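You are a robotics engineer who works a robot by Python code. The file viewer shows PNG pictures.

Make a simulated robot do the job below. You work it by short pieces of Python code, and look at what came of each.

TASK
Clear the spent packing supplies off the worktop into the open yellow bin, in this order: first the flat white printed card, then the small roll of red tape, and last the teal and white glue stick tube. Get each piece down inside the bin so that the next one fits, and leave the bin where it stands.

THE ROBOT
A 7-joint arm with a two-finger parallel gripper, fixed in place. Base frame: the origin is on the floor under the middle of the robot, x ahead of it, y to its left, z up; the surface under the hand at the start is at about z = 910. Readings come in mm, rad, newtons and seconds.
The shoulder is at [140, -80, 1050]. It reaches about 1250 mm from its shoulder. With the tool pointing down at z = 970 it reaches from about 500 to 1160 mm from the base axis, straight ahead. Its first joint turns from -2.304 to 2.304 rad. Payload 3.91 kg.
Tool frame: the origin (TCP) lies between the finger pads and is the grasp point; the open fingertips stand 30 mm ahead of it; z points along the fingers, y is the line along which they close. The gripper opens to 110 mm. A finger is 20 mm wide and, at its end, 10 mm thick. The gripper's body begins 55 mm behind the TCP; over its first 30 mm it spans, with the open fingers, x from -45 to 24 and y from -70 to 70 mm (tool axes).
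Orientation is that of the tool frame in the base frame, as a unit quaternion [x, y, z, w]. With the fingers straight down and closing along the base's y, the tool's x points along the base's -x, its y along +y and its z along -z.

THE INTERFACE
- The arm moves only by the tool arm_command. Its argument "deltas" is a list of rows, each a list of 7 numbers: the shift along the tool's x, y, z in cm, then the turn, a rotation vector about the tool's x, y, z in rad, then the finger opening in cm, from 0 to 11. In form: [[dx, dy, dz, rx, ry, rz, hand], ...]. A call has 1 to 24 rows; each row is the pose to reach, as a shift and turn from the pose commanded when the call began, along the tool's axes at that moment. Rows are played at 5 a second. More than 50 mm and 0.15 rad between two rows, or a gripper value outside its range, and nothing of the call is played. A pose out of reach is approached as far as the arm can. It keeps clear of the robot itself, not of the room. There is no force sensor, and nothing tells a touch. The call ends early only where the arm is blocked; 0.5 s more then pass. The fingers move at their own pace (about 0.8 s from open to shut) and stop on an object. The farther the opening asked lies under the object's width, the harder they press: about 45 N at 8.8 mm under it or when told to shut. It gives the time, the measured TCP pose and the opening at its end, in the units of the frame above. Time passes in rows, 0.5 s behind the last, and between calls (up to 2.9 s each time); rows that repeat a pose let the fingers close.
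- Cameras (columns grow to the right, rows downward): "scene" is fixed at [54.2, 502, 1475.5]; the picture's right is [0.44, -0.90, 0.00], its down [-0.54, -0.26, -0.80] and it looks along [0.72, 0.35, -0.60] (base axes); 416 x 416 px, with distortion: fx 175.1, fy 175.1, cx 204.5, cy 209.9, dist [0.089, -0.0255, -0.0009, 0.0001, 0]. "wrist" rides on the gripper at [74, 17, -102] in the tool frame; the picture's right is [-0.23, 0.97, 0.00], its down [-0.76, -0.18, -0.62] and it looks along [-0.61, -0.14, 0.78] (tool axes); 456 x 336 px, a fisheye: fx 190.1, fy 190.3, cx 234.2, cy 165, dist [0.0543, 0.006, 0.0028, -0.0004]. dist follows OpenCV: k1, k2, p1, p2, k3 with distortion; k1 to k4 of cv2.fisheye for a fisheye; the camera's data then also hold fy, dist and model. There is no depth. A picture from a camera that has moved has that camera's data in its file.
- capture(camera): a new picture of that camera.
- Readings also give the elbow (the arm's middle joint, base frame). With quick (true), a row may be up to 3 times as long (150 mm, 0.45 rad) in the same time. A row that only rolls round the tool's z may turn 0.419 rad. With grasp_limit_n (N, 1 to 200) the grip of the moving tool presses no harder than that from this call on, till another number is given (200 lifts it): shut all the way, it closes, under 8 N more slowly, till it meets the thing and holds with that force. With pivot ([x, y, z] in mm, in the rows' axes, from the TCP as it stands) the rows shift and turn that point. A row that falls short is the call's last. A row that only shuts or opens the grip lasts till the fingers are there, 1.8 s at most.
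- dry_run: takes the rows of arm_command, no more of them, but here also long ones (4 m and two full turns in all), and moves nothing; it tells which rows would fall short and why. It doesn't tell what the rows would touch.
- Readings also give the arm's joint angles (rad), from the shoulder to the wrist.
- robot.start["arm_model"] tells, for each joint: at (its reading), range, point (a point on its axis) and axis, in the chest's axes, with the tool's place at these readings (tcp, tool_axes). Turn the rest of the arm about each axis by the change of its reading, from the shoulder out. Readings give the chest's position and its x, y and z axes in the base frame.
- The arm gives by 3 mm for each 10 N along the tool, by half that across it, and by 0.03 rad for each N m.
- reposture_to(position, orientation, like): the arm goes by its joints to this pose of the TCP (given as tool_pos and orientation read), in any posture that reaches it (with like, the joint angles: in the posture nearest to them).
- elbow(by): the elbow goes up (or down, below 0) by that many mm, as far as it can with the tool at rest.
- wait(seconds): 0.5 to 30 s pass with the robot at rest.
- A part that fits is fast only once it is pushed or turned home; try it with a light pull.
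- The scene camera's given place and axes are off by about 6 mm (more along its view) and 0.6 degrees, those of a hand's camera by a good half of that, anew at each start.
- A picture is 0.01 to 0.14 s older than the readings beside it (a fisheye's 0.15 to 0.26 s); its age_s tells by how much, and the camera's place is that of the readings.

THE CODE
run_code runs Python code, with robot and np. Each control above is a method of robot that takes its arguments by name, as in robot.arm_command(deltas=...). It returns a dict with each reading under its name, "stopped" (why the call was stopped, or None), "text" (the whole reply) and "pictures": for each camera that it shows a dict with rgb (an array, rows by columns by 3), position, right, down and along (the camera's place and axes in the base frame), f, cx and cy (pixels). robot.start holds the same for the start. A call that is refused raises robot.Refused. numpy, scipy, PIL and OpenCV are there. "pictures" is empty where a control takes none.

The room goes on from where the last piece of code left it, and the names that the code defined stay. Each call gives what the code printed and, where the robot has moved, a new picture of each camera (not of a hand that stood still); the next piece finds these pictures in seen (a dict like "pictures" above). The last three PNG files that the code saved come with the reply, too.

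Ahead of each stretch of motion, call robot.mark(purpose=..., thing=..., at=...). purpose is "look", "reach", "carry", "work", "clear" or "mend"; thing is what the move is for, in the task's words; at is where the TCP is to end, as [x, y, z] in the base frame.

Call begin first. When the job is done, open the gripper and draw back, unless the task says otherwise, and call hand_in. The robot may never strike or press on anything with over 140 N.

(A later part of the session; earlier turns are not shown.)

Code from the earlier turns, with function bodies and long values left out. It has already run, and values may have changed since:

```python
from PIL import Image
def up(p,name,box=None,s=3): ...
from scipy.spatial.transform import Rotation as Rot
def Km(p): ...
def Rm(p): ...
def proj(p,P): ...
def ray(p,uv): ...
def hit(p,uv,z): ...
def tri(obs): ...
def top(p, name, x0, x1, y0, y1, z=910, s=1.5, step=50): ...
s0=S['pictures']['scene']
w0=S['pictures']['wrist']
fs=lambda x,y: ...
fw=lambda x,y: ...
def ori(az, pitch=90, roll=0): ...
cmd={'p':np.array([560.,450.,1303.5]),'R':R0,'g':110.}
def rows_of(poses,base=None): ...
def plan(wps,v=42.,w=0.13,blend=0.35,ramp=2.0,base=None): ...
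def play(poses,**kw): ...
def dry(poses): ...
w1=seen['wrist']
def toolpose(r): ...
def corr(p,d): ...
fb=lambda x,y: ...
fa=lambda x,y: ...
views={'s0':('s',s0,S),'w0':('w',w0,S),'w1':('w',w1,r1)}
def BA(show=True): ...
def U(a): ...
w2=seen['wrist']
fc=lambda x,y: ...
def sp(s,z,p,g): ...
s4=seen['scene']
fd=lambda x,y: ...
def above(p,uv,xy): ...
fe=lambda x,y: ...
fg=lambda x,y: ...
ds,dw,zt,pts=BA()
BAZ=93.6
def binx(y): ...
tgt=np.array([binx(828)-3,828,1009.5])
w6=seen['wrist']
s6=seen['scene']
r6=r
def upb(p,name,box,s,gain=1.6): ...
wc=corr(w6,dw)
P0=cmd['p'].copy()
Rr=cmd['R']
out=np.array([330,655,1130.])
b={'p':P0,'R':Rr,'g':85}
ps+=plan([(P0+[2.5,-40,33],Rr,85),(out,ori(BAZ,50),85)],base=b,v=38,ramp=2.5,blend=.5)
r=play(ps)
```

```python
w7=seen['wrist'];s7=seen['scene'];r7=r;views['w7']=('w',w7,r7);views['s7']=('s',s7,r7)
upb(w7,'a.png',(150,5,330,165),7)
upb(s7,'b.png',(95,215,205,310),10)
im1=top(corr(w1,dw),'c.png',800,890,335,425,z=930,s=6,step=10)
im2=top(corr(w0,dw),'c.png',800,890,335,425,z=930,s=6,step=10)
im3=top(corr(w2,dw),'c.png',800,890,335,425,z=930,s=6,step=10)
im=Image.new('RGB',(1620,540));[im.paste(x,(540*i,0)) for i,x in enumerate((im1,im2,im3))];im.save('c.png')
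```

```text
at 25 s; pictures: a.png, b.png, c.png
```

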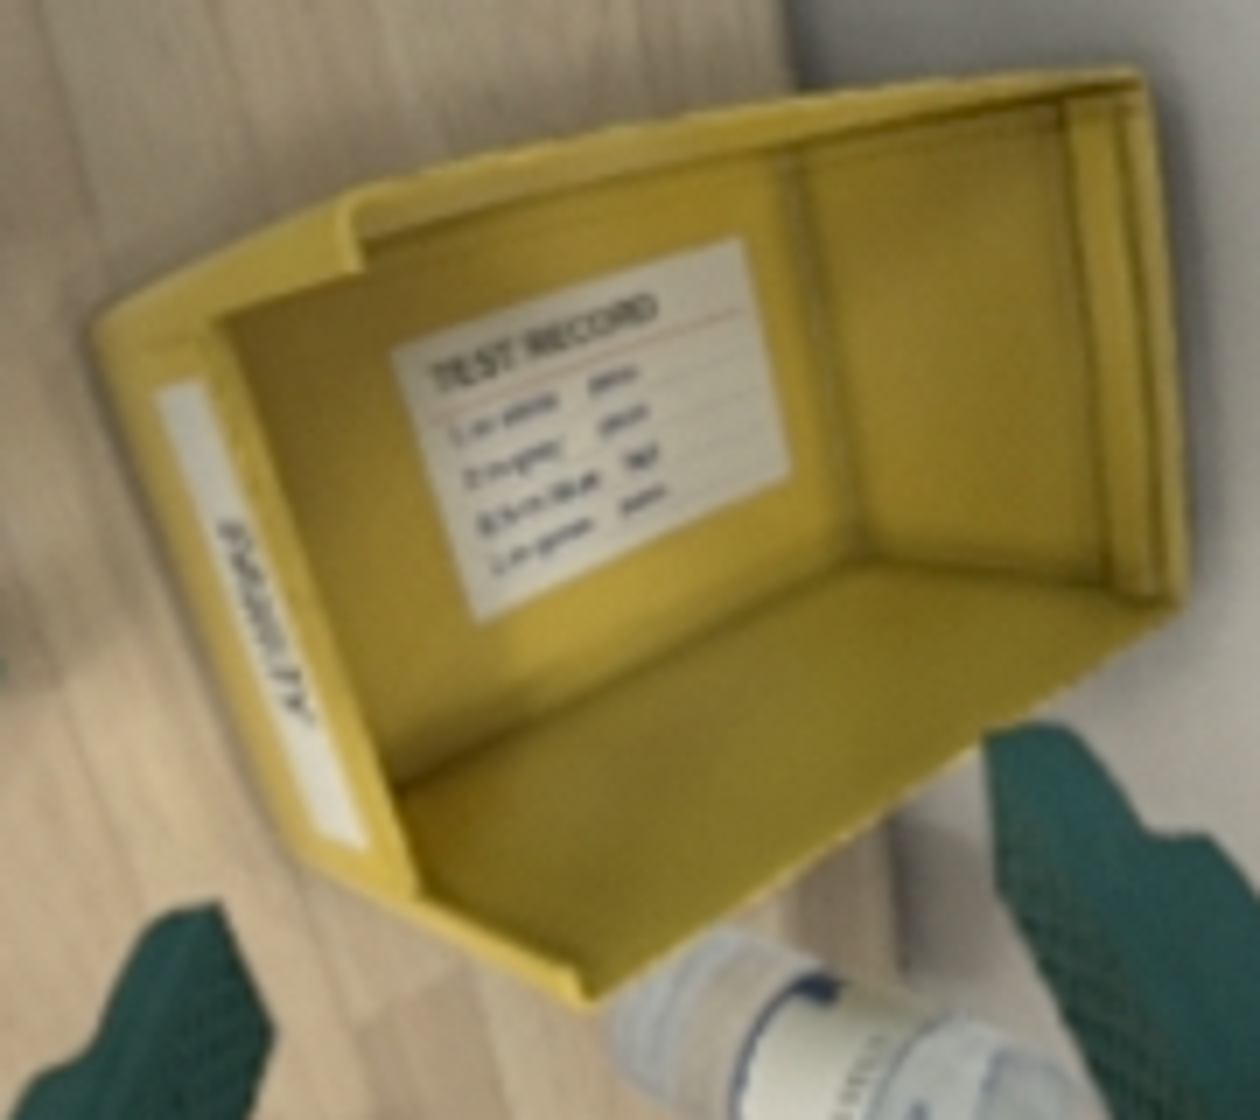

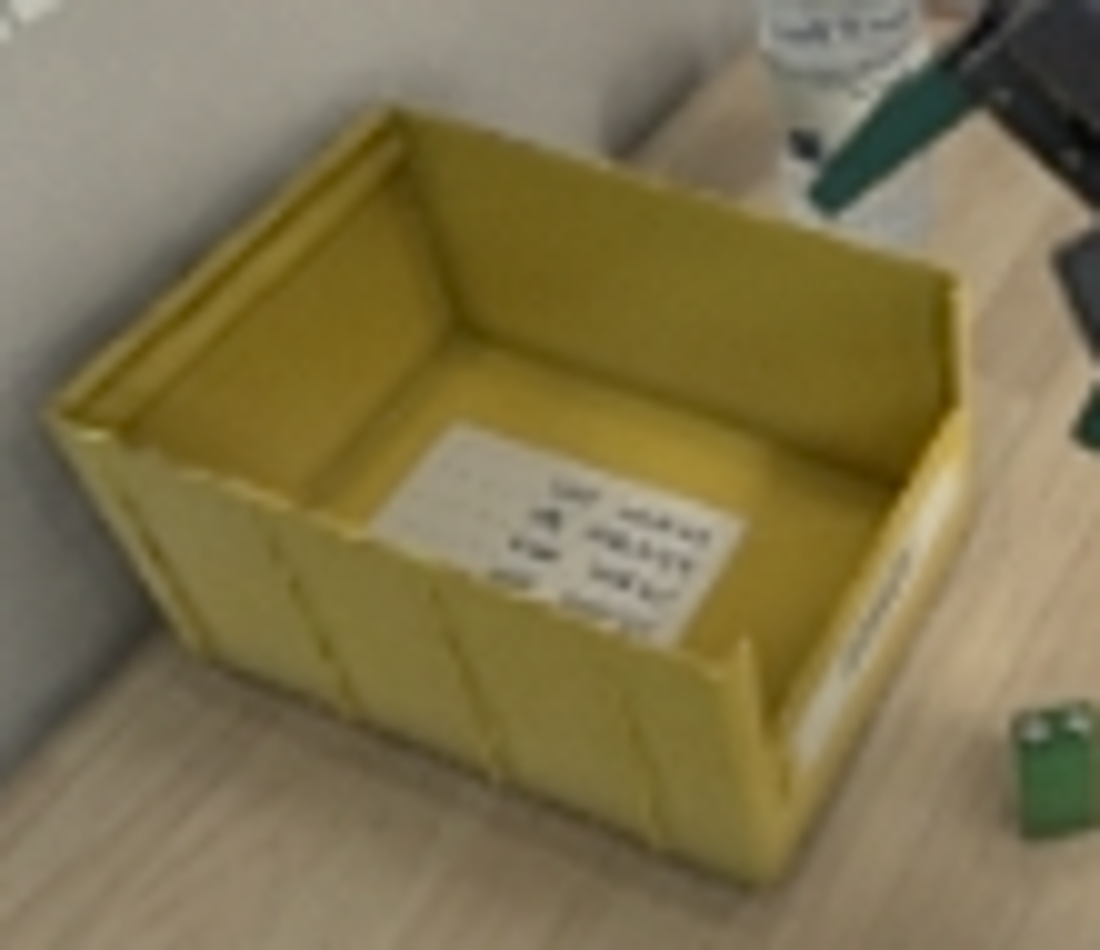

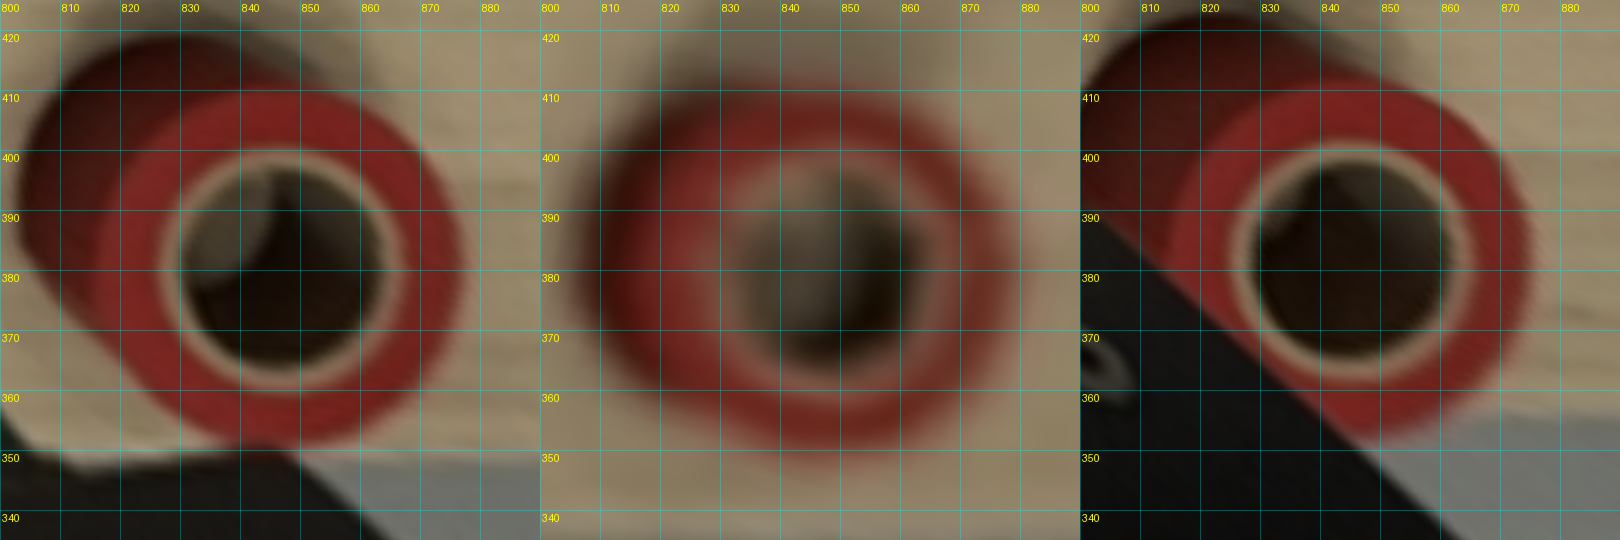

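```python
wc=corr(w7,dw);sc=corr(s7,ds)
for a,b_ in(((455,420),(792,472)),((750,520),(478,628)),((962,272),(590,1005))):
    print(*tri([(sc,fd(*a)),(wc,fe(*b_))]))
for z in(912,915,918):
    q=[hit(wc,fe(*a),z) for a in((387,350),(740,236),(792,472),(478,628))];print(z,[round(float(np.linalg.norm(q[i]-q[i-1])),1) for i in range(4)],np.round(q,0)[:,:2].tolist())
def lean(R,b): return R*Rot.from_rotvec([0,np.radians(b),0])
Rt=lean(ori(90),5);tip=np.array([847,380,918.5]);G=tip-Rt.apply([0,0,30]);print(G)
robot.mark(purpose="reach",thing="small roll of red tape",at=G.tolist())
ps=plan([((560,500,1125),lean(ori(91,68),2),85),(G+[0,0,105],Rt,85),(G,Rt,85)],v=44,ramp=2.5,blend=.5)
print(len(ps),[p[0].round().tolist() for p in ps[-8:]])
r=play(ps)
```

```text
[340.59415842 910.1781994  916.06473009] [array([-0., -0.]), array([-0.1,  0. ])]
[355.81600684 789.02258363 907.51082629] [array([-0.2, -0.1]), array([-0.3,  0.2])]
[ 396.31778487  716.29602844 1032.87882018] [array([-0.2,  0.1]), array([-0.2,  0.5])]
912 [77.8, 128.4, 76.1, 128.4] [[277.0, 780.0], [266.0, 908.0], [342.0, 915.0], [355.0, 787.0]]
915 [77.0, 127.2, 75.4, 127.2] [[277.0, 778.0], [266.0, 905.0], [341.0, 912.0], [354.0, 785.0]]
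918 [76.3, 125.9, 74.6, 125.9] [[277.0, 776.0], [266.0, 902.0], [340.0, 909.0], [353.0, 783.0]]
[849.61467228 380.         948.38584094]
19 [[723.0, 433.0, 1085.0], [761.0, 417.0, 1075.0], [799.0, 401.0, 1066.0], [831.0, 388.0, 1051.0], [847.0, 381.0, 1023.0], [850.0, 380.0, 982.0], [850.0, 380.0, 957.0], [850.0, 380.0, 948.0]]
rows 19 t 29.0 stopped None pos [849.8, 379.4, 957.8] err [ 0.2 -0.6  9.4] rot err [ 0.024 -0.009 -0.001] open 84.3 q [-0.506, 0.792, 0.089, 1.36, -0.002, 1.047, 0.571] elbow [502.0, 127.4, 1396.7]
at 29 s; pictures: scene, wrist
```

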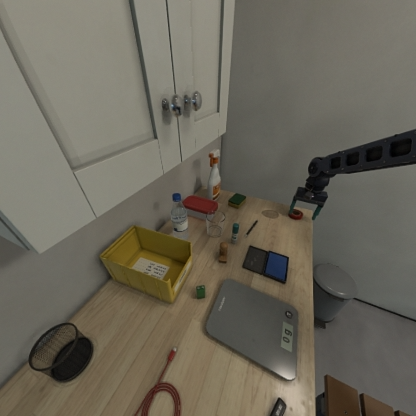

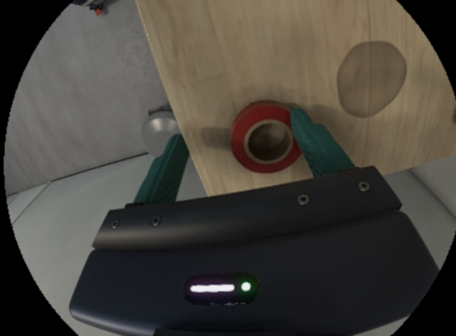

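```python
w8=seen['wrist'];s8=seen['scene'];r8=r
top(corr(w8,dw),'a.png',760,960,300,480,z=928.5,s=5,step=10)
im=Image.new('RGB',(1500,1000))
for i,s in enumerate((s0,s4,s6,s7,s8)):
    im.paste(Image.fromarray(s['rgb']).crop((275,185,325,235)).resize((500,500),Image.BICUBIC),(500*(i%3),500*(i//3)))
im.save('b.png')
up(w8,'c.png',(140,60,360,210),5.5)
print(r8['text'])
```

```text
t: 29.0
tool_pos: [849.8, 379.4, 957.8]
orientation: [0.0, 0.999, 0.012, -0.039]
opening: 84.3
joint angles: [-0.506, 0.792, 0.089, 1.36, -0.002, 1.047, 0.571]
elbow: [502.0, 127.4, 1396.7]
joints allow a turn about the tool's z of: [2.967, -4.189]
chest position: [139.8, -1.0, 1050.4]
chest axes: [[1.0, 0.0001, 0.0004], [-0.0001, 1.0, 0.0003], [-0.0004, -0.0003, 1.0]]
at 29 s; pictures: a.png, b.png, c.png
```

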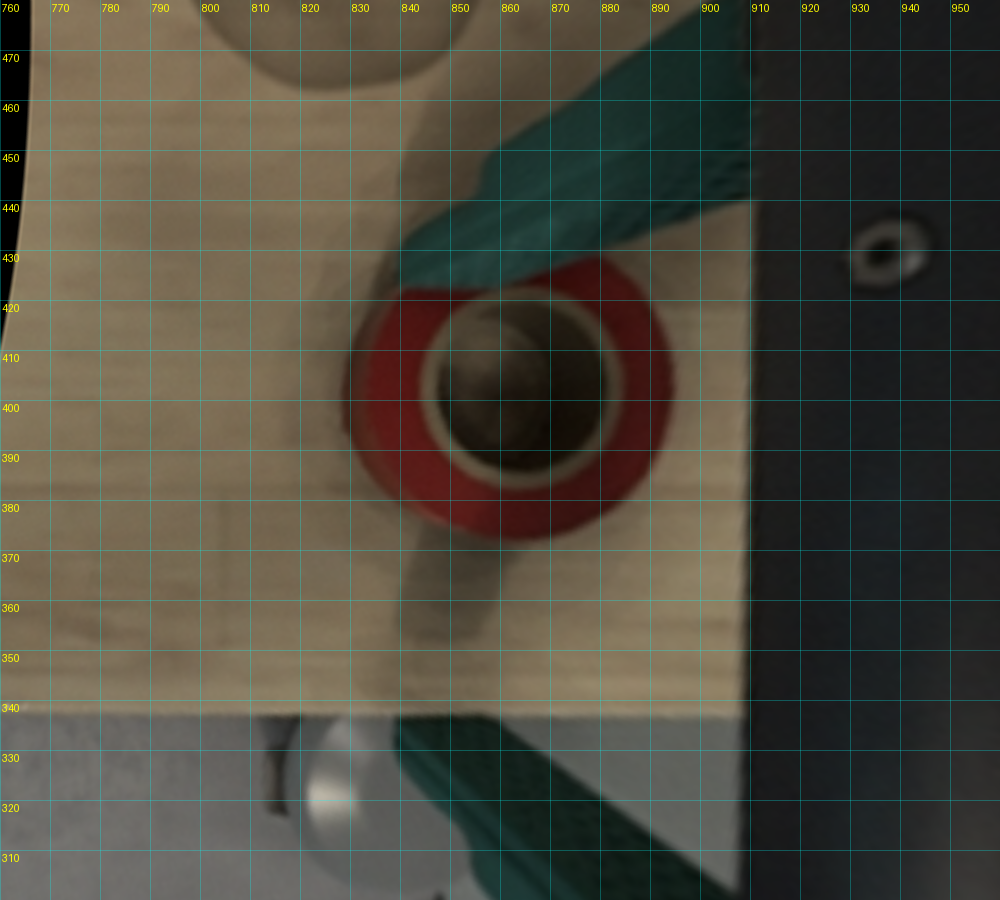

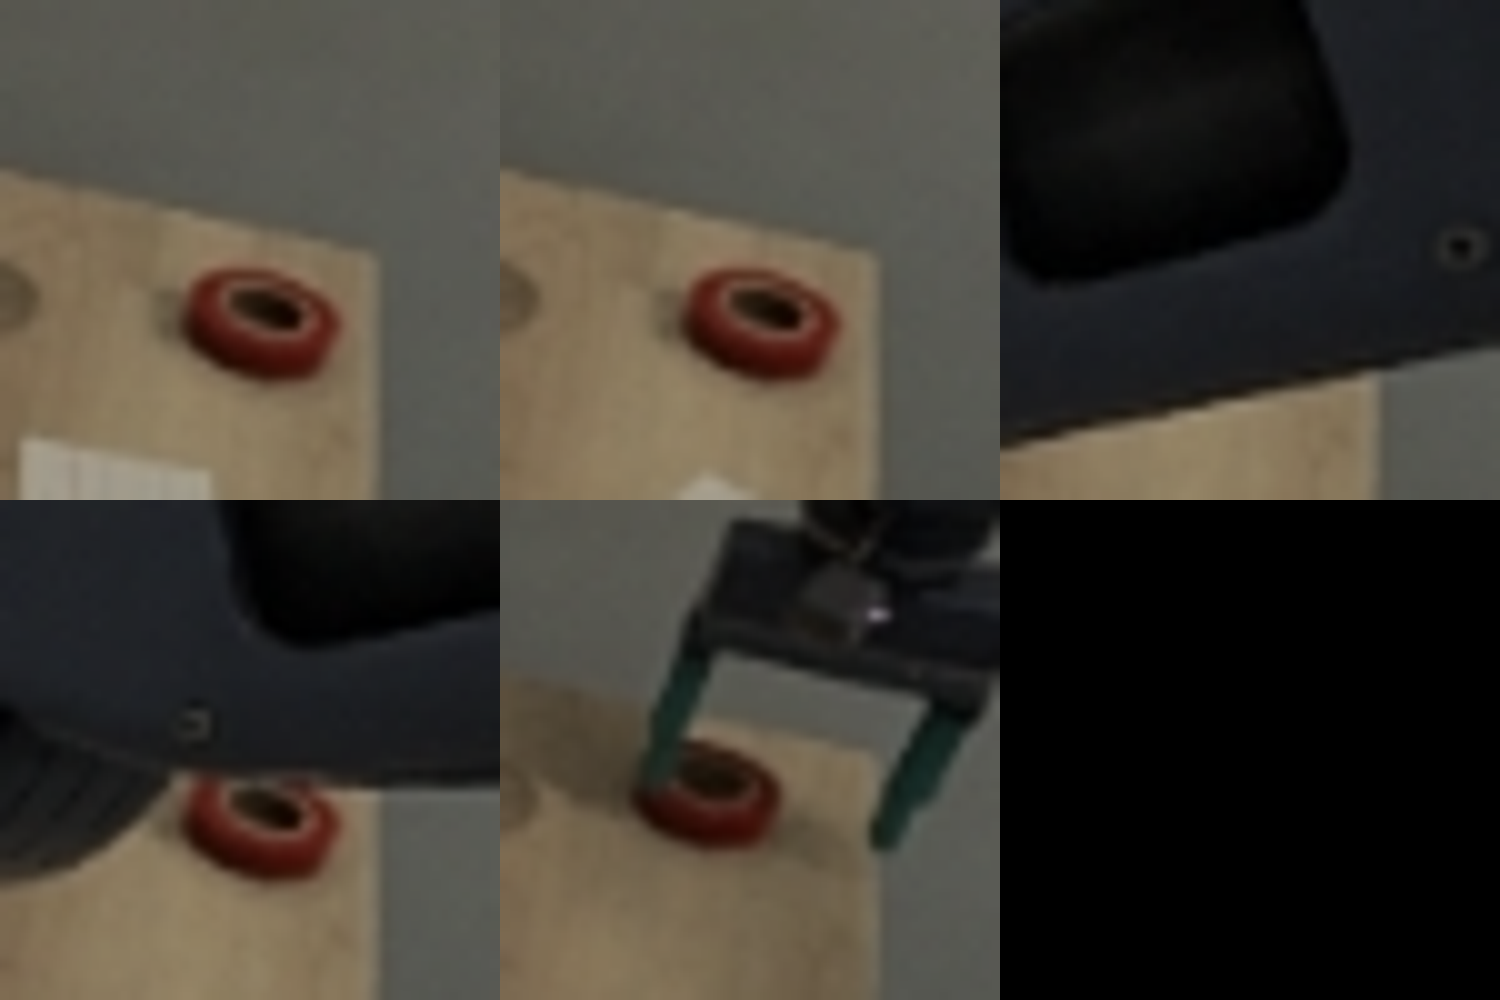

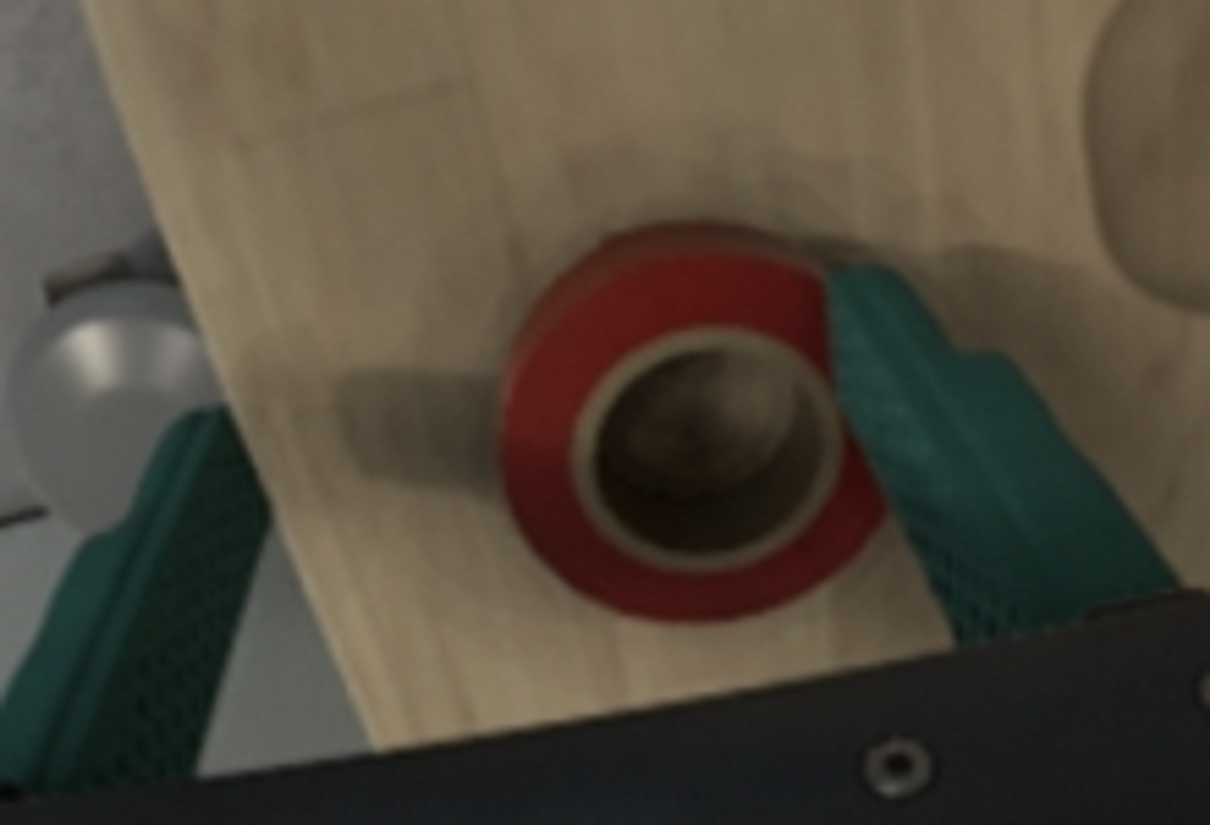

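```python
tip=np.array([864,403,918.5]);G=tip-Rt.apply([0,0,30])
robot.mark(purpose="mend",thing="small roll of red tape",at=G.tolist())
P0=cmd['p'].copy()
ps=[(P0+[0,0,11],Rt,85),(P0+[0,0,21],Rt,85),(P0+(G-P0)*.3+[0,0,26],Rt,88),(P0+(G-P0)*.8+[0,0,26],Rt,90),(G+[0,0,23],Rt,90)]
r=play(ps)
```

```text
rows 5 t 30.6 stopped None pos [865.3, 402.2, 970.8] err [-1.3 -0.8 -0.6] rot err [-0.002  0.001  0.   ] open 89.7 q [-0.531, 0.834, 0.079, 1.246, -0.012, 1.136, 0.593] elbow [510.0, 143.5, 1384.0]
at 31 s; pictures: scene, wrist
```

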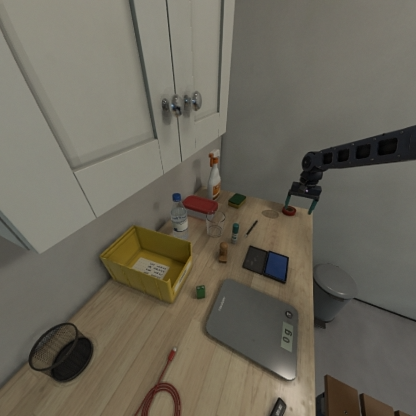

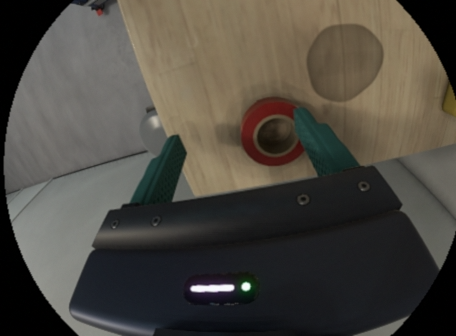

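```python
w9=seen['wrist'];s9=seen['scene'];r9=r
top(corr(w9,dw),'a.png',780,980,330,510,z=928.5,s=5,step=10)
c=robot.capture(camera='wrist');print(c['text'],list(c['pictures']))
w10=c['pictures']['wrist']
top(corr(w10,dw),'b.png',780,980,330,510,z=928.5,s=5,step=10)
im=Image.new('RGB',(1500,500))
for i,s in enumerate((s0,s8,s9)):
    im.paste(Image.fromarray(s['rgb']).crop((275,185,325,235)).resize((500,500),Image.BICUBIC),(500*(i%3),500*(i//3)))
im.save('c.png')
```

```text
taken ['wrist']
at 31 s; pictures: a.png, b.png, c.png
```

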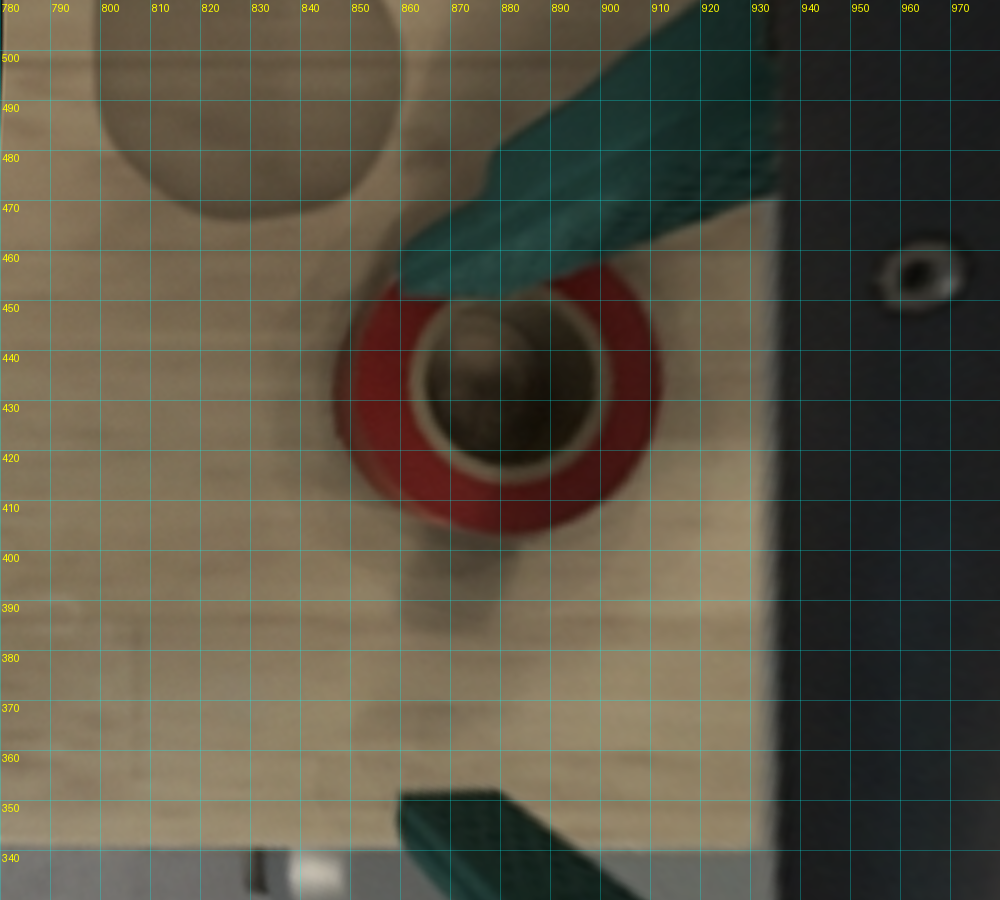

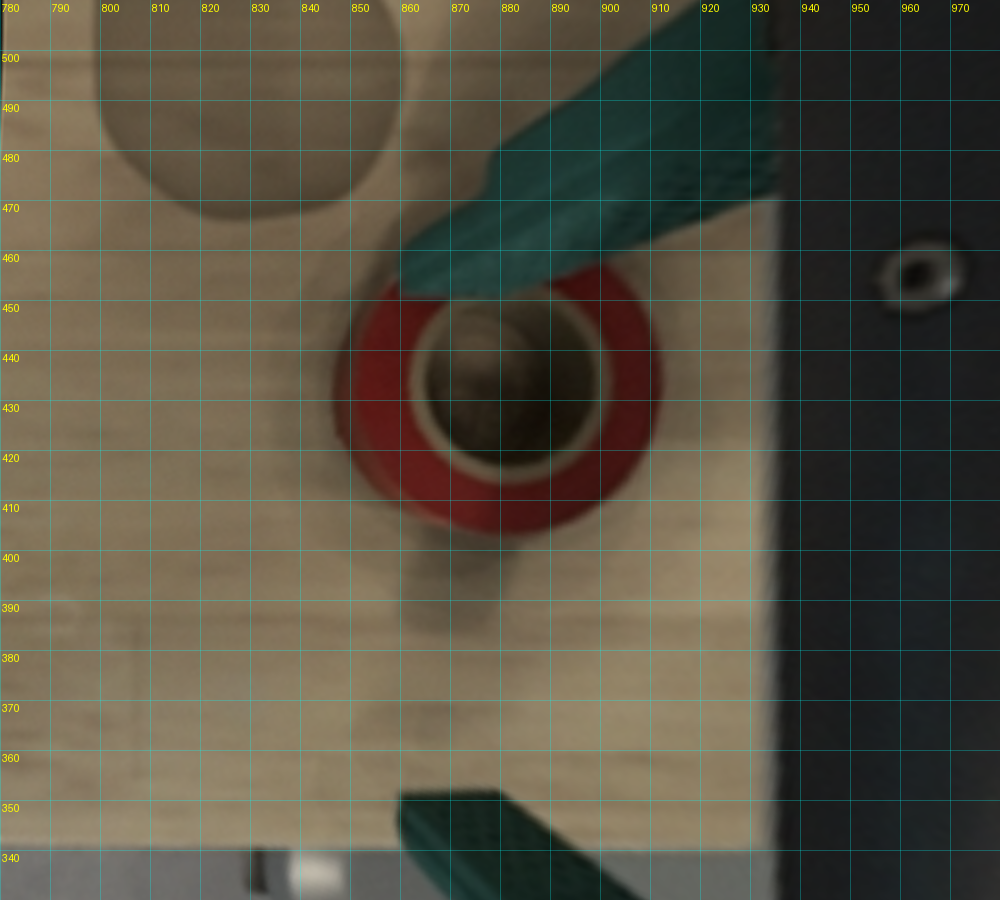

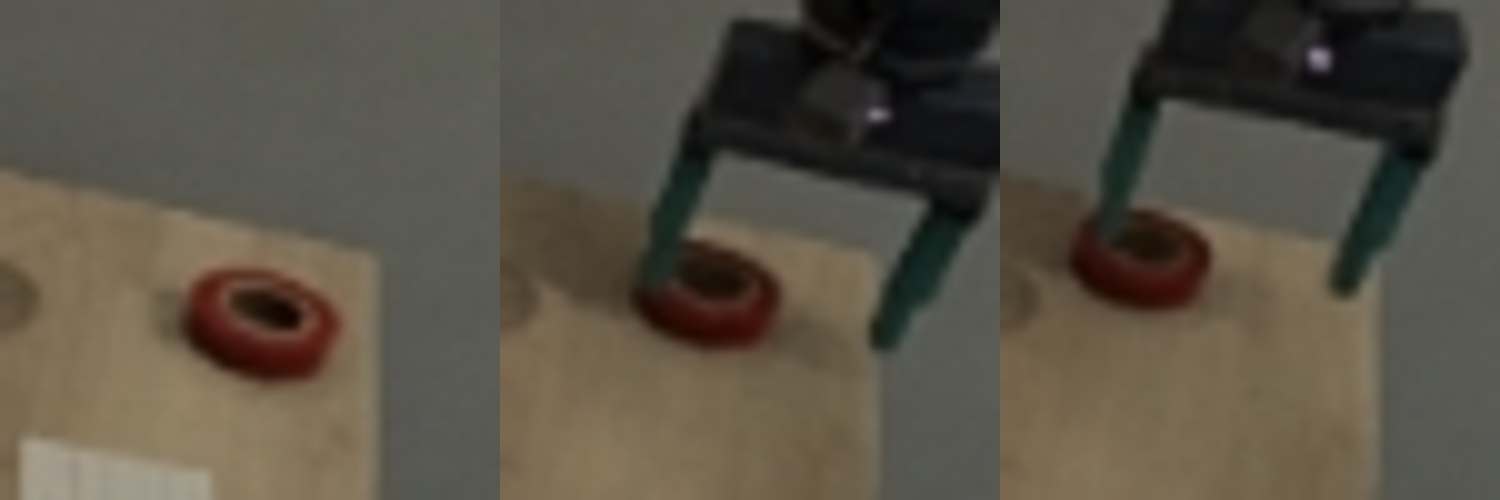

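```python
tip=np.array([882,434,918.5]);G=tip-Rt.apply([0,0,30])
robot.mark(purpose="reach",thing="small roll of red tape",at=G.tolist())
P0=cmd['p'].copy();D=(G-P0)*[1,1,0]
ps=[(P0+D*.25+[0,0,2],Rt,98),(P0+D*.7+[0,0,2],Rt,105),(P0+D,Rt,105),(G+[0,0,13],Rt,105),(G+[0,0,4],Rt,105),(G,Rt,105)]
r=play(ps)
```

```text
rows 6 t 32.3 stopped None pos [884.4, 433.8, 947.9] err [-0.2 -0.2 -0.5] rot err [-0.002  0.001  0.   ] open 104.6 q [-0.553, 0.918, 0.077, 1.134, -0.012, 1.166, 0.609] elbow [528.9, 162.2, 1343.6]
at 32 s; pictures: scene, wrist
```

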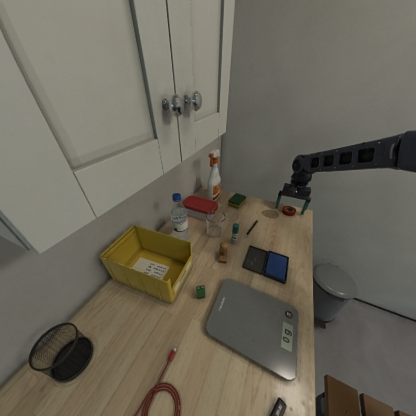

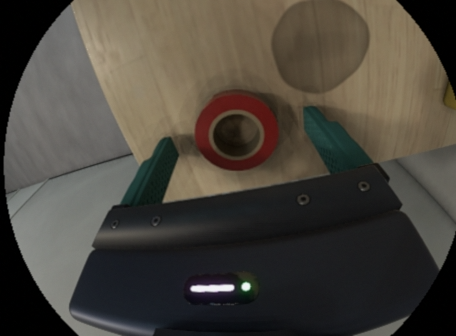

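```python
w11=seen['wrist']
top(corr(w11,dw),'a.png',820,960,360,510,z=928.5,s=5,step=10)
r=play([(cmd['p'],cmd['R'],0)],grasp_limit_n=25)
```

```text
rows 1 t 34.8 stopped None pos [884.9, 433.9, 947.6] err [ 0.3 -0.1 -0.8] rot err [-0.     0.005 -0.004] open 60.1 q [-0.552, 0.92, 0.077, 1.133, -0.012, 1.168, 0.609] elbow [528.9, 162.2, 1343.6]
at 35 s; pictures: scene, wrist, a.png
```

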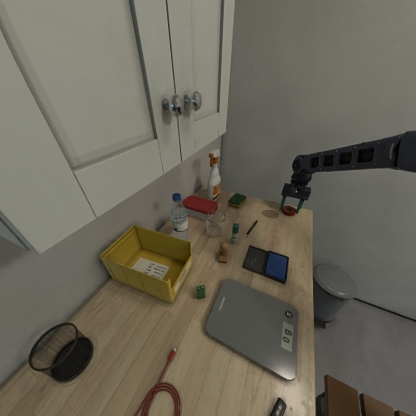

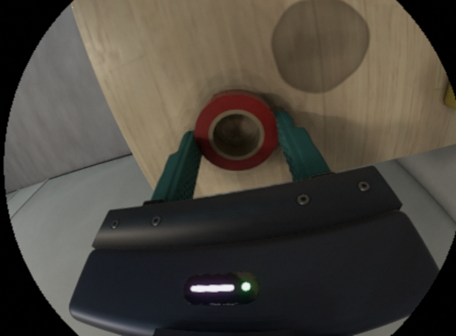

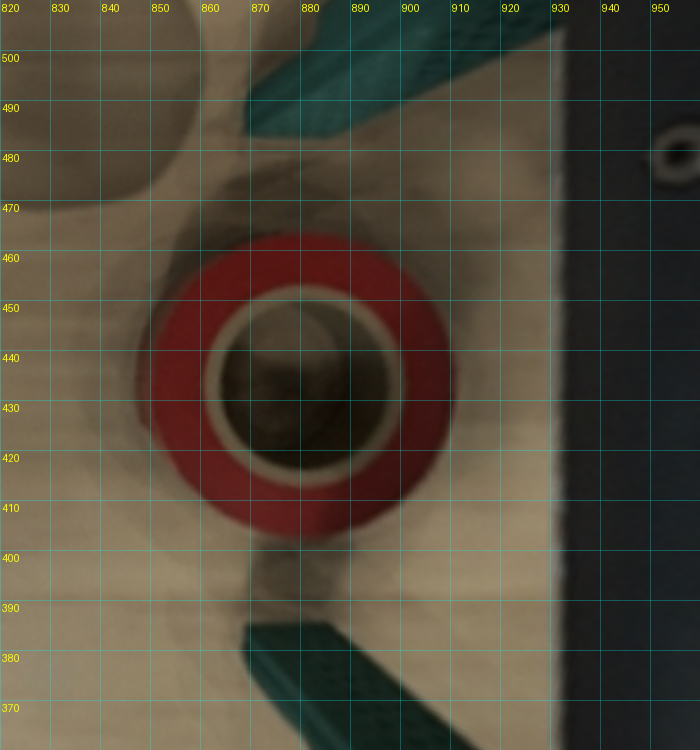

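```python
Rb=lean(ori(BAZ),5)
T=np.array([binx(790)-6,790,924.6])-Rb.apply([0,0,30]);print(T)
robot.mark(purpose="carry",thing="small roll of red tape",at=T.tolist())
P0=cmd['p'].copy()
ps=plan([(P0+[-8,0,95],Rt,0),((560,505,1105),lean(ori(91,75),5),0),((335,600,1105),lean(ori(BAZ,64),5),0),((T[0]+4,715,1068),lean(ori(BAZ,64),5),0)],v=44,ramp=2.5,blend=.5)
print(len(ps))
r=play(ps)
```

```text
[310.44351282 790.16417663 954.48584094]
21
rows 21 t 39.5 stopped None pos [314.4, 713.7, 1067.0] err [-0.  -1.3 -1. ] rot err [-0.005  0.002  0.004] open 60.1 q [-1.082, 0.52, 0.29, 1.679, 0.154, 0.567, 1.108] elbow [271.7, 197.8, 1502.2]
at 39 s; pictures: scene, wrist
```

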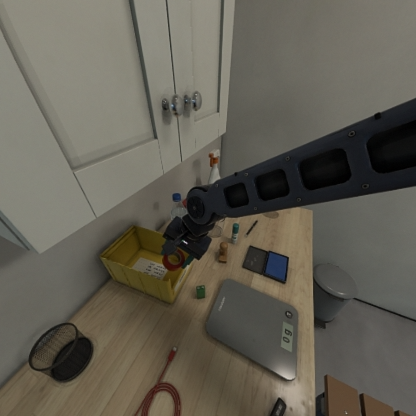

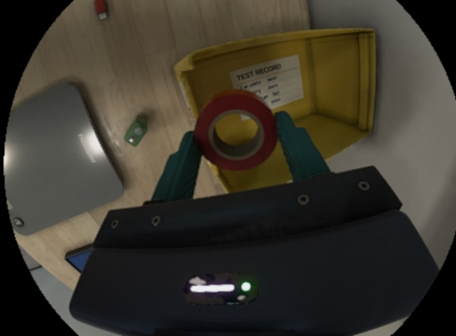

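```python
w12=seen['wrist'];wc=corr(w12,dw)
pp=proj(wc,[pts['binBL'],pts['binBR'],pts['binFLtip']]);print(pp.round(1))
assert abs(pp[0]-[375,29]).max()<5 and abs(pp[1]-[372,133]).max()<5
ps=plan([((T[0]+1,772,1028),lean(ori(BAZ,68),5),0),(T+[0,0,14],Rb,0)],v=28,w=.1,ramp=1.5,blend=.5)+[(T+[0,0,4],Rb,0),(T,Rb,0)]
r=play(ps)
```

```text
[[373.4  29.1]
 [370.3 130.9]
 [187.9  67.3]]
rows 10 t 41.9 stopped None pos [311.7, 789.9, 955.2] err [ 1.3 -0.3  0.7] rot err [-0.001 -0.003  0.001] open 60.1 q [-1.292, 0.857, 0.117, 1.243, -0.007, 1.068, 1.311] elbow [254.1, 337.7, 1368.4]
at 42 s; pictures: scene, wrist
```

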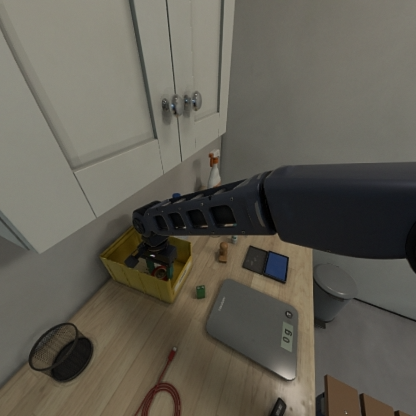

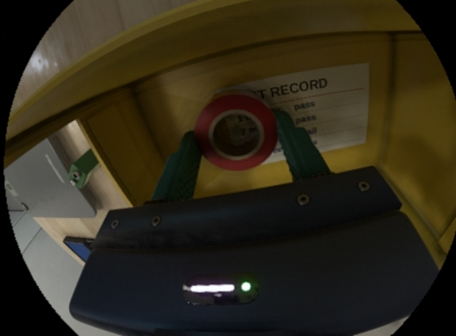

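```python
P0=cmd['p'].copy()
outp=np.array([T[0]+4,712,1072])
robot.mark(purpose="clear",thing="small roll of red tape",at=outp.tolist())
r=play([(P0,Rb,70),(P0,Rb,78),(P0,Rb,78),(P0+[0,0,6],Rb,78),(P0+[0,0,20],Rb,78)]+plan([((T[0]+1,772,1030),lean(ori(BAZ,68),5),78),(outp,lean(ori(BAZ,64),5),78)],v=34,w=.12,ramp=1.,blend=.5,base={'p':P0+[0,0,20],'R':Rb,'g':78}))
c=robot.capture(camera='scene')['pictures']['scene']
d=np.abs(c['rgb'][222:246,229:242].astype(float)-s0['rgb'][222:246,229:242]).mean();print('glue patch diff',d)
H=np.array([569.3,614,1062])
robot.mark(purpose="reach",thing="teal and white glue stick tube",at=[569.3,614,980])
r=play(plan([((375,640,1110),lean(ori(BAZ,72),3),70),(H+[-25,0,38],ori(BAZ,89),62),(H,ori(BAZ),60)],v=42,ramp=2.,blend=.5))
```

```text
rows 12 t 45.7 stopped None pos [315.7, 711.8, 1071.8] err [ 1.3 -0.2 -0.2] rot err [-0.001 -0.001 -0.001] open 77.7 q [-1.084, 0.51, 0.283, 1.686, 0.162, 0.565, 1.105] elbow [269.8, 190.8, 1501.3]
glue patch diff 4.333333333333333
rows 10 t 48.7 stopped None pos [570.0, 613.1, 1063.0] err [ 0.7 -0.9  1. ] rot err [ 0.002  0.    -0.001] open 60.7 q [-0.948, 0.628, 0.101, 1.431, -0.066, 1.084, 0.998] elbow [341.3, 208.9, 1461.2]
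at 49 s; pictures: scene, wrist
```

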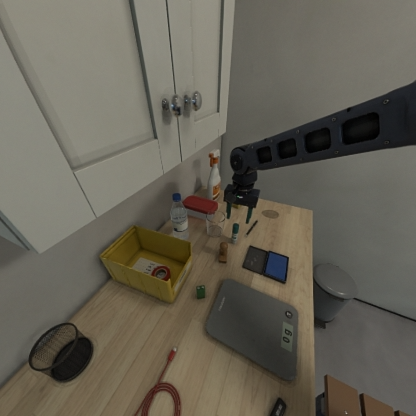

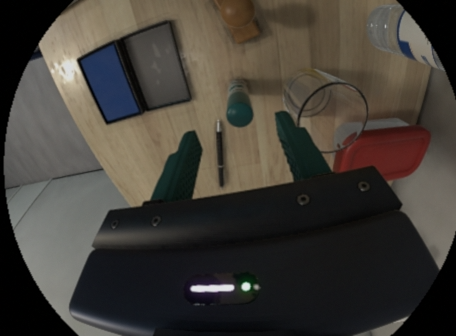

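```python
w13=seen['wrist'];s13=seen['scene'];r13=r;wc=corr(w13,dw);sc=corr(s13,ds)
im1=top(wc,'c.png',520,620,570,660,z=1006,s=6,step=10);im2=top(wc,'c.png',520,620,570,660,z=910.3,s=6,step=10)
im=Image.new('RGB',(1200,540));im.paste(im1,(0,0));im.paste(im2,(600,0));im.save('c.png')
up(w13,'a.png',(200,50,390,170),6.5)
upb(s13,'b.png',(100,190,260,310),7.5)
print(tri([(wc,np.array([333.,117.])),(corr(w0,dw),fw(786,253))]))
```

```text
(array([588.69943425, 710.10475053, 995.96223197]), [array([0.1, 0.3]), array([-0.1, -0.1])])
at 49 s; pictures: c.png, a.png, b.png
```

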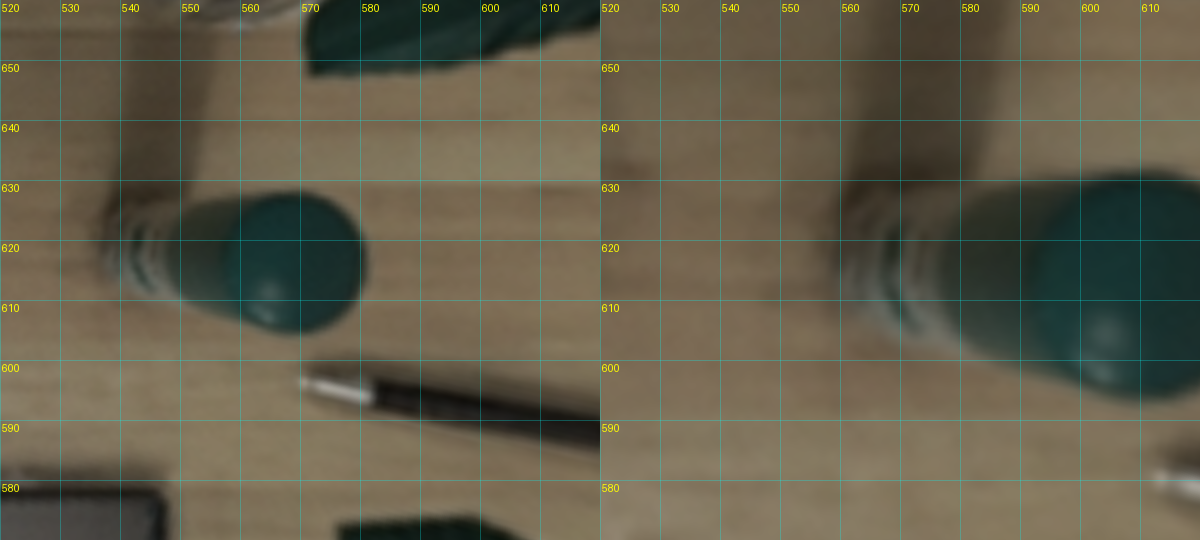

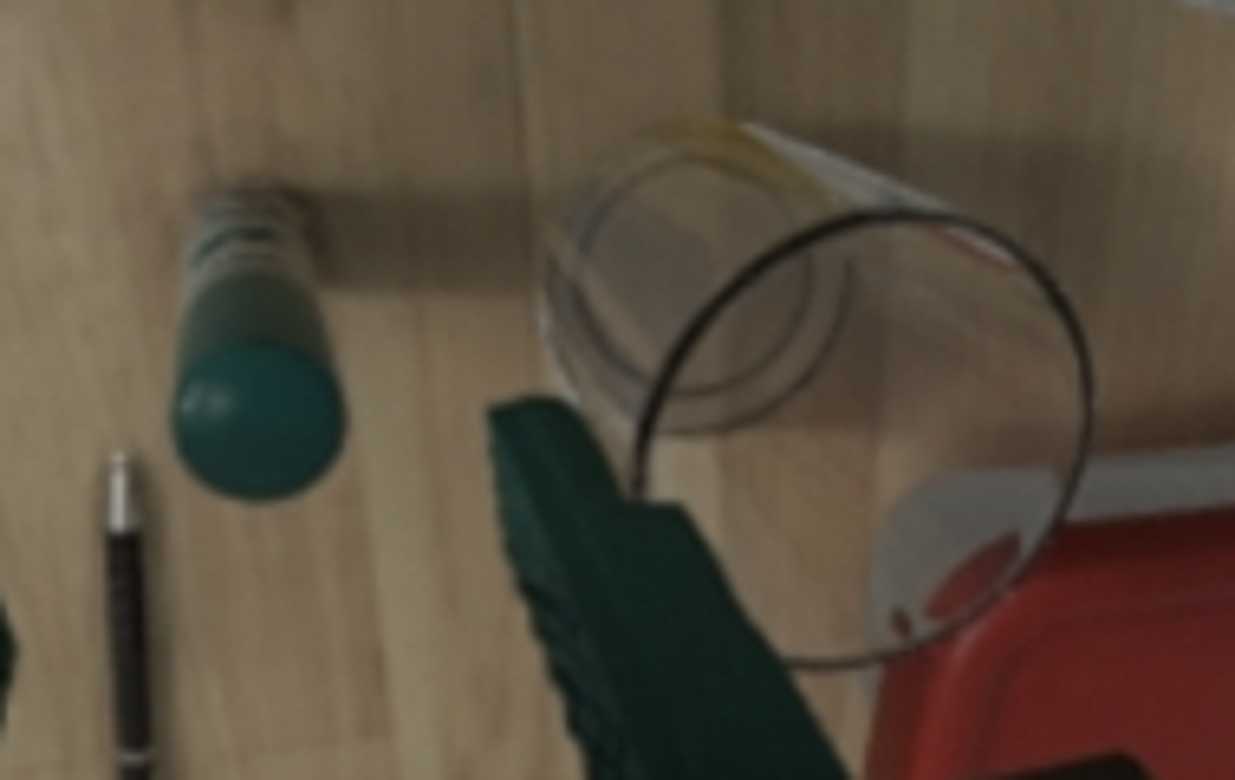

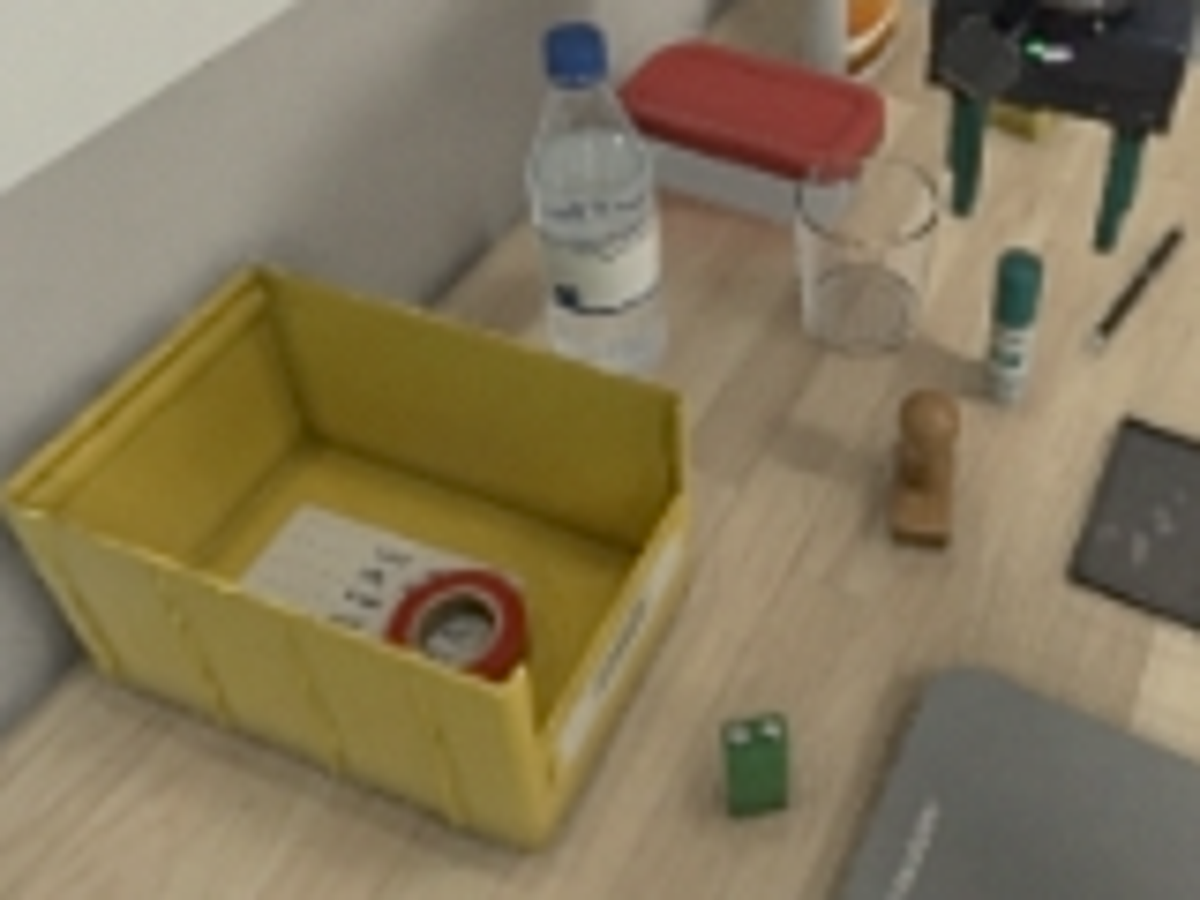

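```python
G=np.array([570,616,980.]);Rg=ori(BAZ)
robot.mark(purpose="reach",thing="teal and white glue stick tube",at=G.tolist())
r=play([(G+[0,0,74],Rg,48),(G+[0,0,56],Rg,46),(G+[0,0,34],Rg,46),(G+[0,0,15],Rg,46),(G+[0,0,4],Rg,46),(G,Rg,46)])
if abs(np.array(r['tool_pos'])-G).max()<2.5:
    r=play([(G,Rg,0)],grasp_limit_n=20)
```

```text
rows 6 t 50.3 stopped None pos [569.9, 616.2, 981.6] err [-0.1  0.2  1.6] rot err [ 0.002  0.    -0.001] open 45.5 q [-0.953, 0.702, 0.096, 1.48, -0.073, 0.962, 1.005] elbow [359.1, 233.0, 1432.3]
rows 1 t 52.1 stopped None pos [570.3, 616.6, 981.8] err [0.3 0.6 1.8] rot err [ 0.002  0.    -0.001] open 24.4 q [-0.953, 0.703, 0.096, 1.478, -0.073, 0.963, 1.005] elbow [359.8, 231.4, 1431.0]
at 52 s; pictures: scene, wrist
```

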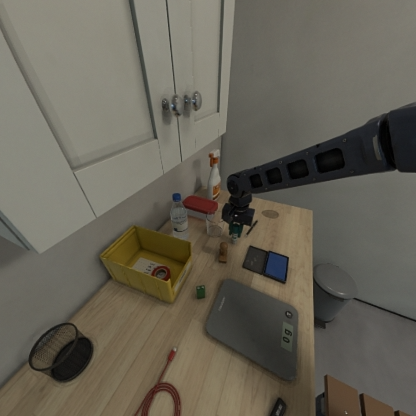

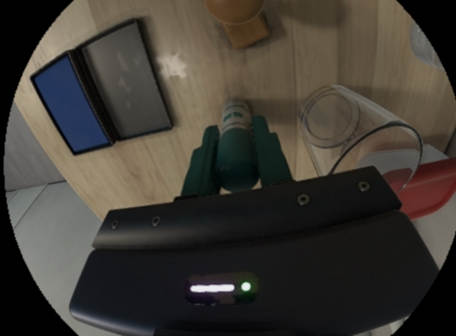

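```python
Rs=lean(ori(BAZ,47),5)
foot=np.array([binx(919)-20,919,925.]);F=foot-Rs.apply([0,0,71.3]);print(F)
P0=cmd['p'].copy()
path=plan([(P0+[-4,-2,112],Rg,0),((345,610,1120),lean(ori(BAZ,56),3),0),((F[0]+9,735,1075),Rs,0),(F+[0,-6,10],Rs,0)],v=42,ramp=2.,blend=.5)+[(F+[0,-1.5,2.5],Rs,0),(F,Rs,0)]
import itertools
def handpts(g):
    A=[np.array(q,float) for q in itertools.product(np.linspace(-45,24,5),np.linspace(-70,70,15),np.linspace(-105,-55,5))]
    A+=[np.array([x,s*(g/2+t),z]) for x in(-10,10) for s in(-1,1) for z in np.linspace(-55,30,8) for t in(0,10 if z>5 else 18)]
    ax=np.array([[-.23,.97,0],[-.76,-.18,-.62],[-.61,-.14,.78]])
    Cm=[np.array([74,17,-102])+np.array(q)@ax for q in itertools.product((-16,0,16),(-16,0,16),(-30,-15,2))]
    Wr=[np.array([42*np.cos(a),42*np.sin(a),z]) for a in np.linspace(0,6.28,12) for z in(-105,-135,-165)]
    St=[np.array([12*np.cos(a),12*np.sin(a),z]) for a in np.linspace(0,6.28,12) for z in(40,71.3)]
    return dict(body=np.array(A),cam=np.array(Cm),wrist=np.array(Wr),stick=np.array(St))
ex,ey=U(BAZ-90),U(BAZ);O=np.array([319.5,706,0])
boxes={'L':([-72,0,910],[-66,232,1036]),'R':([66,0,910],[72,232,1036]),'back':([-72,226,910],[72,232,1036]),'ledge':([-72,218,1010],[72,232,1036]),'lip':([-72,0,910],[72,8,988]),'fL':([-72,0,910],[-59,5,1036]),'fR':([59,0,910],[72,5,1036]),'tape':([-37,54,914],[25,115,936])}
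def clear(path,skip=()):
    res={}
    dense=[]
    for a,b in zip(path[:-1],path[1:]):
        for s in(0,.33,.66,1): dense.append((a[0]*(1-s)+b[0]*s,a[1],a[2]))
    for p,R,g in dense:
        for k,A in handpts(max(g,24)).items():
            if k in skip: continue
            W=p+R.apply(A);L=np.stack([(W-O)@ex,(W-O)@ey,W[:,2]],1)
            for n,(lo,hi) in boxes.items():
                d=np.linalg.norm(np.maximum(0,np.maximum(np.array(lo)-L,L-np.array(hi))),axis=1).min();res[k,n]=min(res.get((k,n),1e9),d)
        w=p+R.apply([0,0,-205]);res['wrist','cupboard']=min(res.get(('wrist','cupboard'),1e9),np.hypot(max(0,735-w[1]),max(0,1290-w[2]))-50)
    print({k:round(float(v)) for k,v in res.items() if v<35})
print(len(path));clear(path)
print([(p+R.apply([0,0,71.3])).round().tolist() for p,R,g in path[:10]])
back=[(F,Rs,g) for g in(32,42,52,60,60)]+plan([(F+[3,-45,38],Rs,60),((F[0]+10,725,1085),Rs,70),((335,590,1150),ori(BAZ,52),90)],base={'p':F,'R':Rs,'g':60},v=38,ramp=3,blend=.5)
clear(back,('stick',));print(len(back))
```

```text
[295.14410562 871.04433663 976.94708948]
20
{('body', 'L'): 33, ('body', 'R'): 26, ('body', 'back'): 23, ('body', 'ledge'): 35, ('body', 'lip'): 28, ('body', 'fL'): 26, ('body', 'fR'): 19, ('body', 'tape'): 32, ('cam', 'L'): 22, ('wrist', 'L'): 26, ('wrist', 'R'): 31, ('stick', 'L'): 34, ('stick', 'back'): 3}
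[[570.0, 616.0, 919.0], [569.0, 615.0, 948.0], [565.0, 615.0, 986.0], [549.0, 617.0, 1012.0], [519.0, 622.0, 1027.0], [479.0, 628.0, 1033.0], [439.0, 635.0, 1040.0], [399.0, 641.0, 1048.0], [365.0, 654.0, 1052.0], [339.0, 676.0, 1051.0]]
{('body', 'L'): 33, ('body', 'R'): 26, ('body', 'back'): 10, ('body', 'ledge'): 20, ('body', 'lip'): 29, ('body', 'fL'): 26, ('body', 'fR'): 19, ('body', 'tape'): 17, ('cam', 'L'): 22, ('wrist', 'L'): 26, ('wrist', 'R'): 31}
17
at 52 s; pictures: none, as the robot has not moved
```

```python
Rs=lean(ori(90,47),5)
foot=np.array([binx(916)-24,916,925.]);F=foot-Rs.apply([0,0,71.3]);print(F)
path=plan([(P0+[-4,-2,112],Rg,0),((340,610,1120),lean(ori(91,56),3),0),((F[0]+9,735,1075),Rs,0),(F+[0,-6,10],Rs,0)],v=42,ramp=2.,blend=.5)+[(F+[0,-1.5,2.5],Rs,0),(F,Rs,0)]
clear(path)
robot.mark(purpose="carry",thing="teal and white glue stick tube",at=F.tolist())
r=play(path)
```

```text
[288.29920446 867.55855538 976.94708948]
{('body', 'L'): 20, ('body', 'back'): 26, ('body', 'lip'): 25, ('body', 'fL'): 13, ('body', 'fR'): 34, ('body', 'tape'): 30, ('cam', 'L'): 26, ('wrist', 'L'): 14, ('stick', 'L'): 29, ('stick', 'back'): 5}
rows 20 t 56.6 stopped None pos [288.2, 867.2, 976.6] err [-0.1 -0.4 -0.3] rot err [-0.003 -0.    -0.002] open 24.2 q [-1.189, 0.789, 0.278, 1.48, 0.34, 0.19, 0.969] elbow [283.7, 306.4, 1398.4]
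at 57 s; pictures: scene, wrist
```

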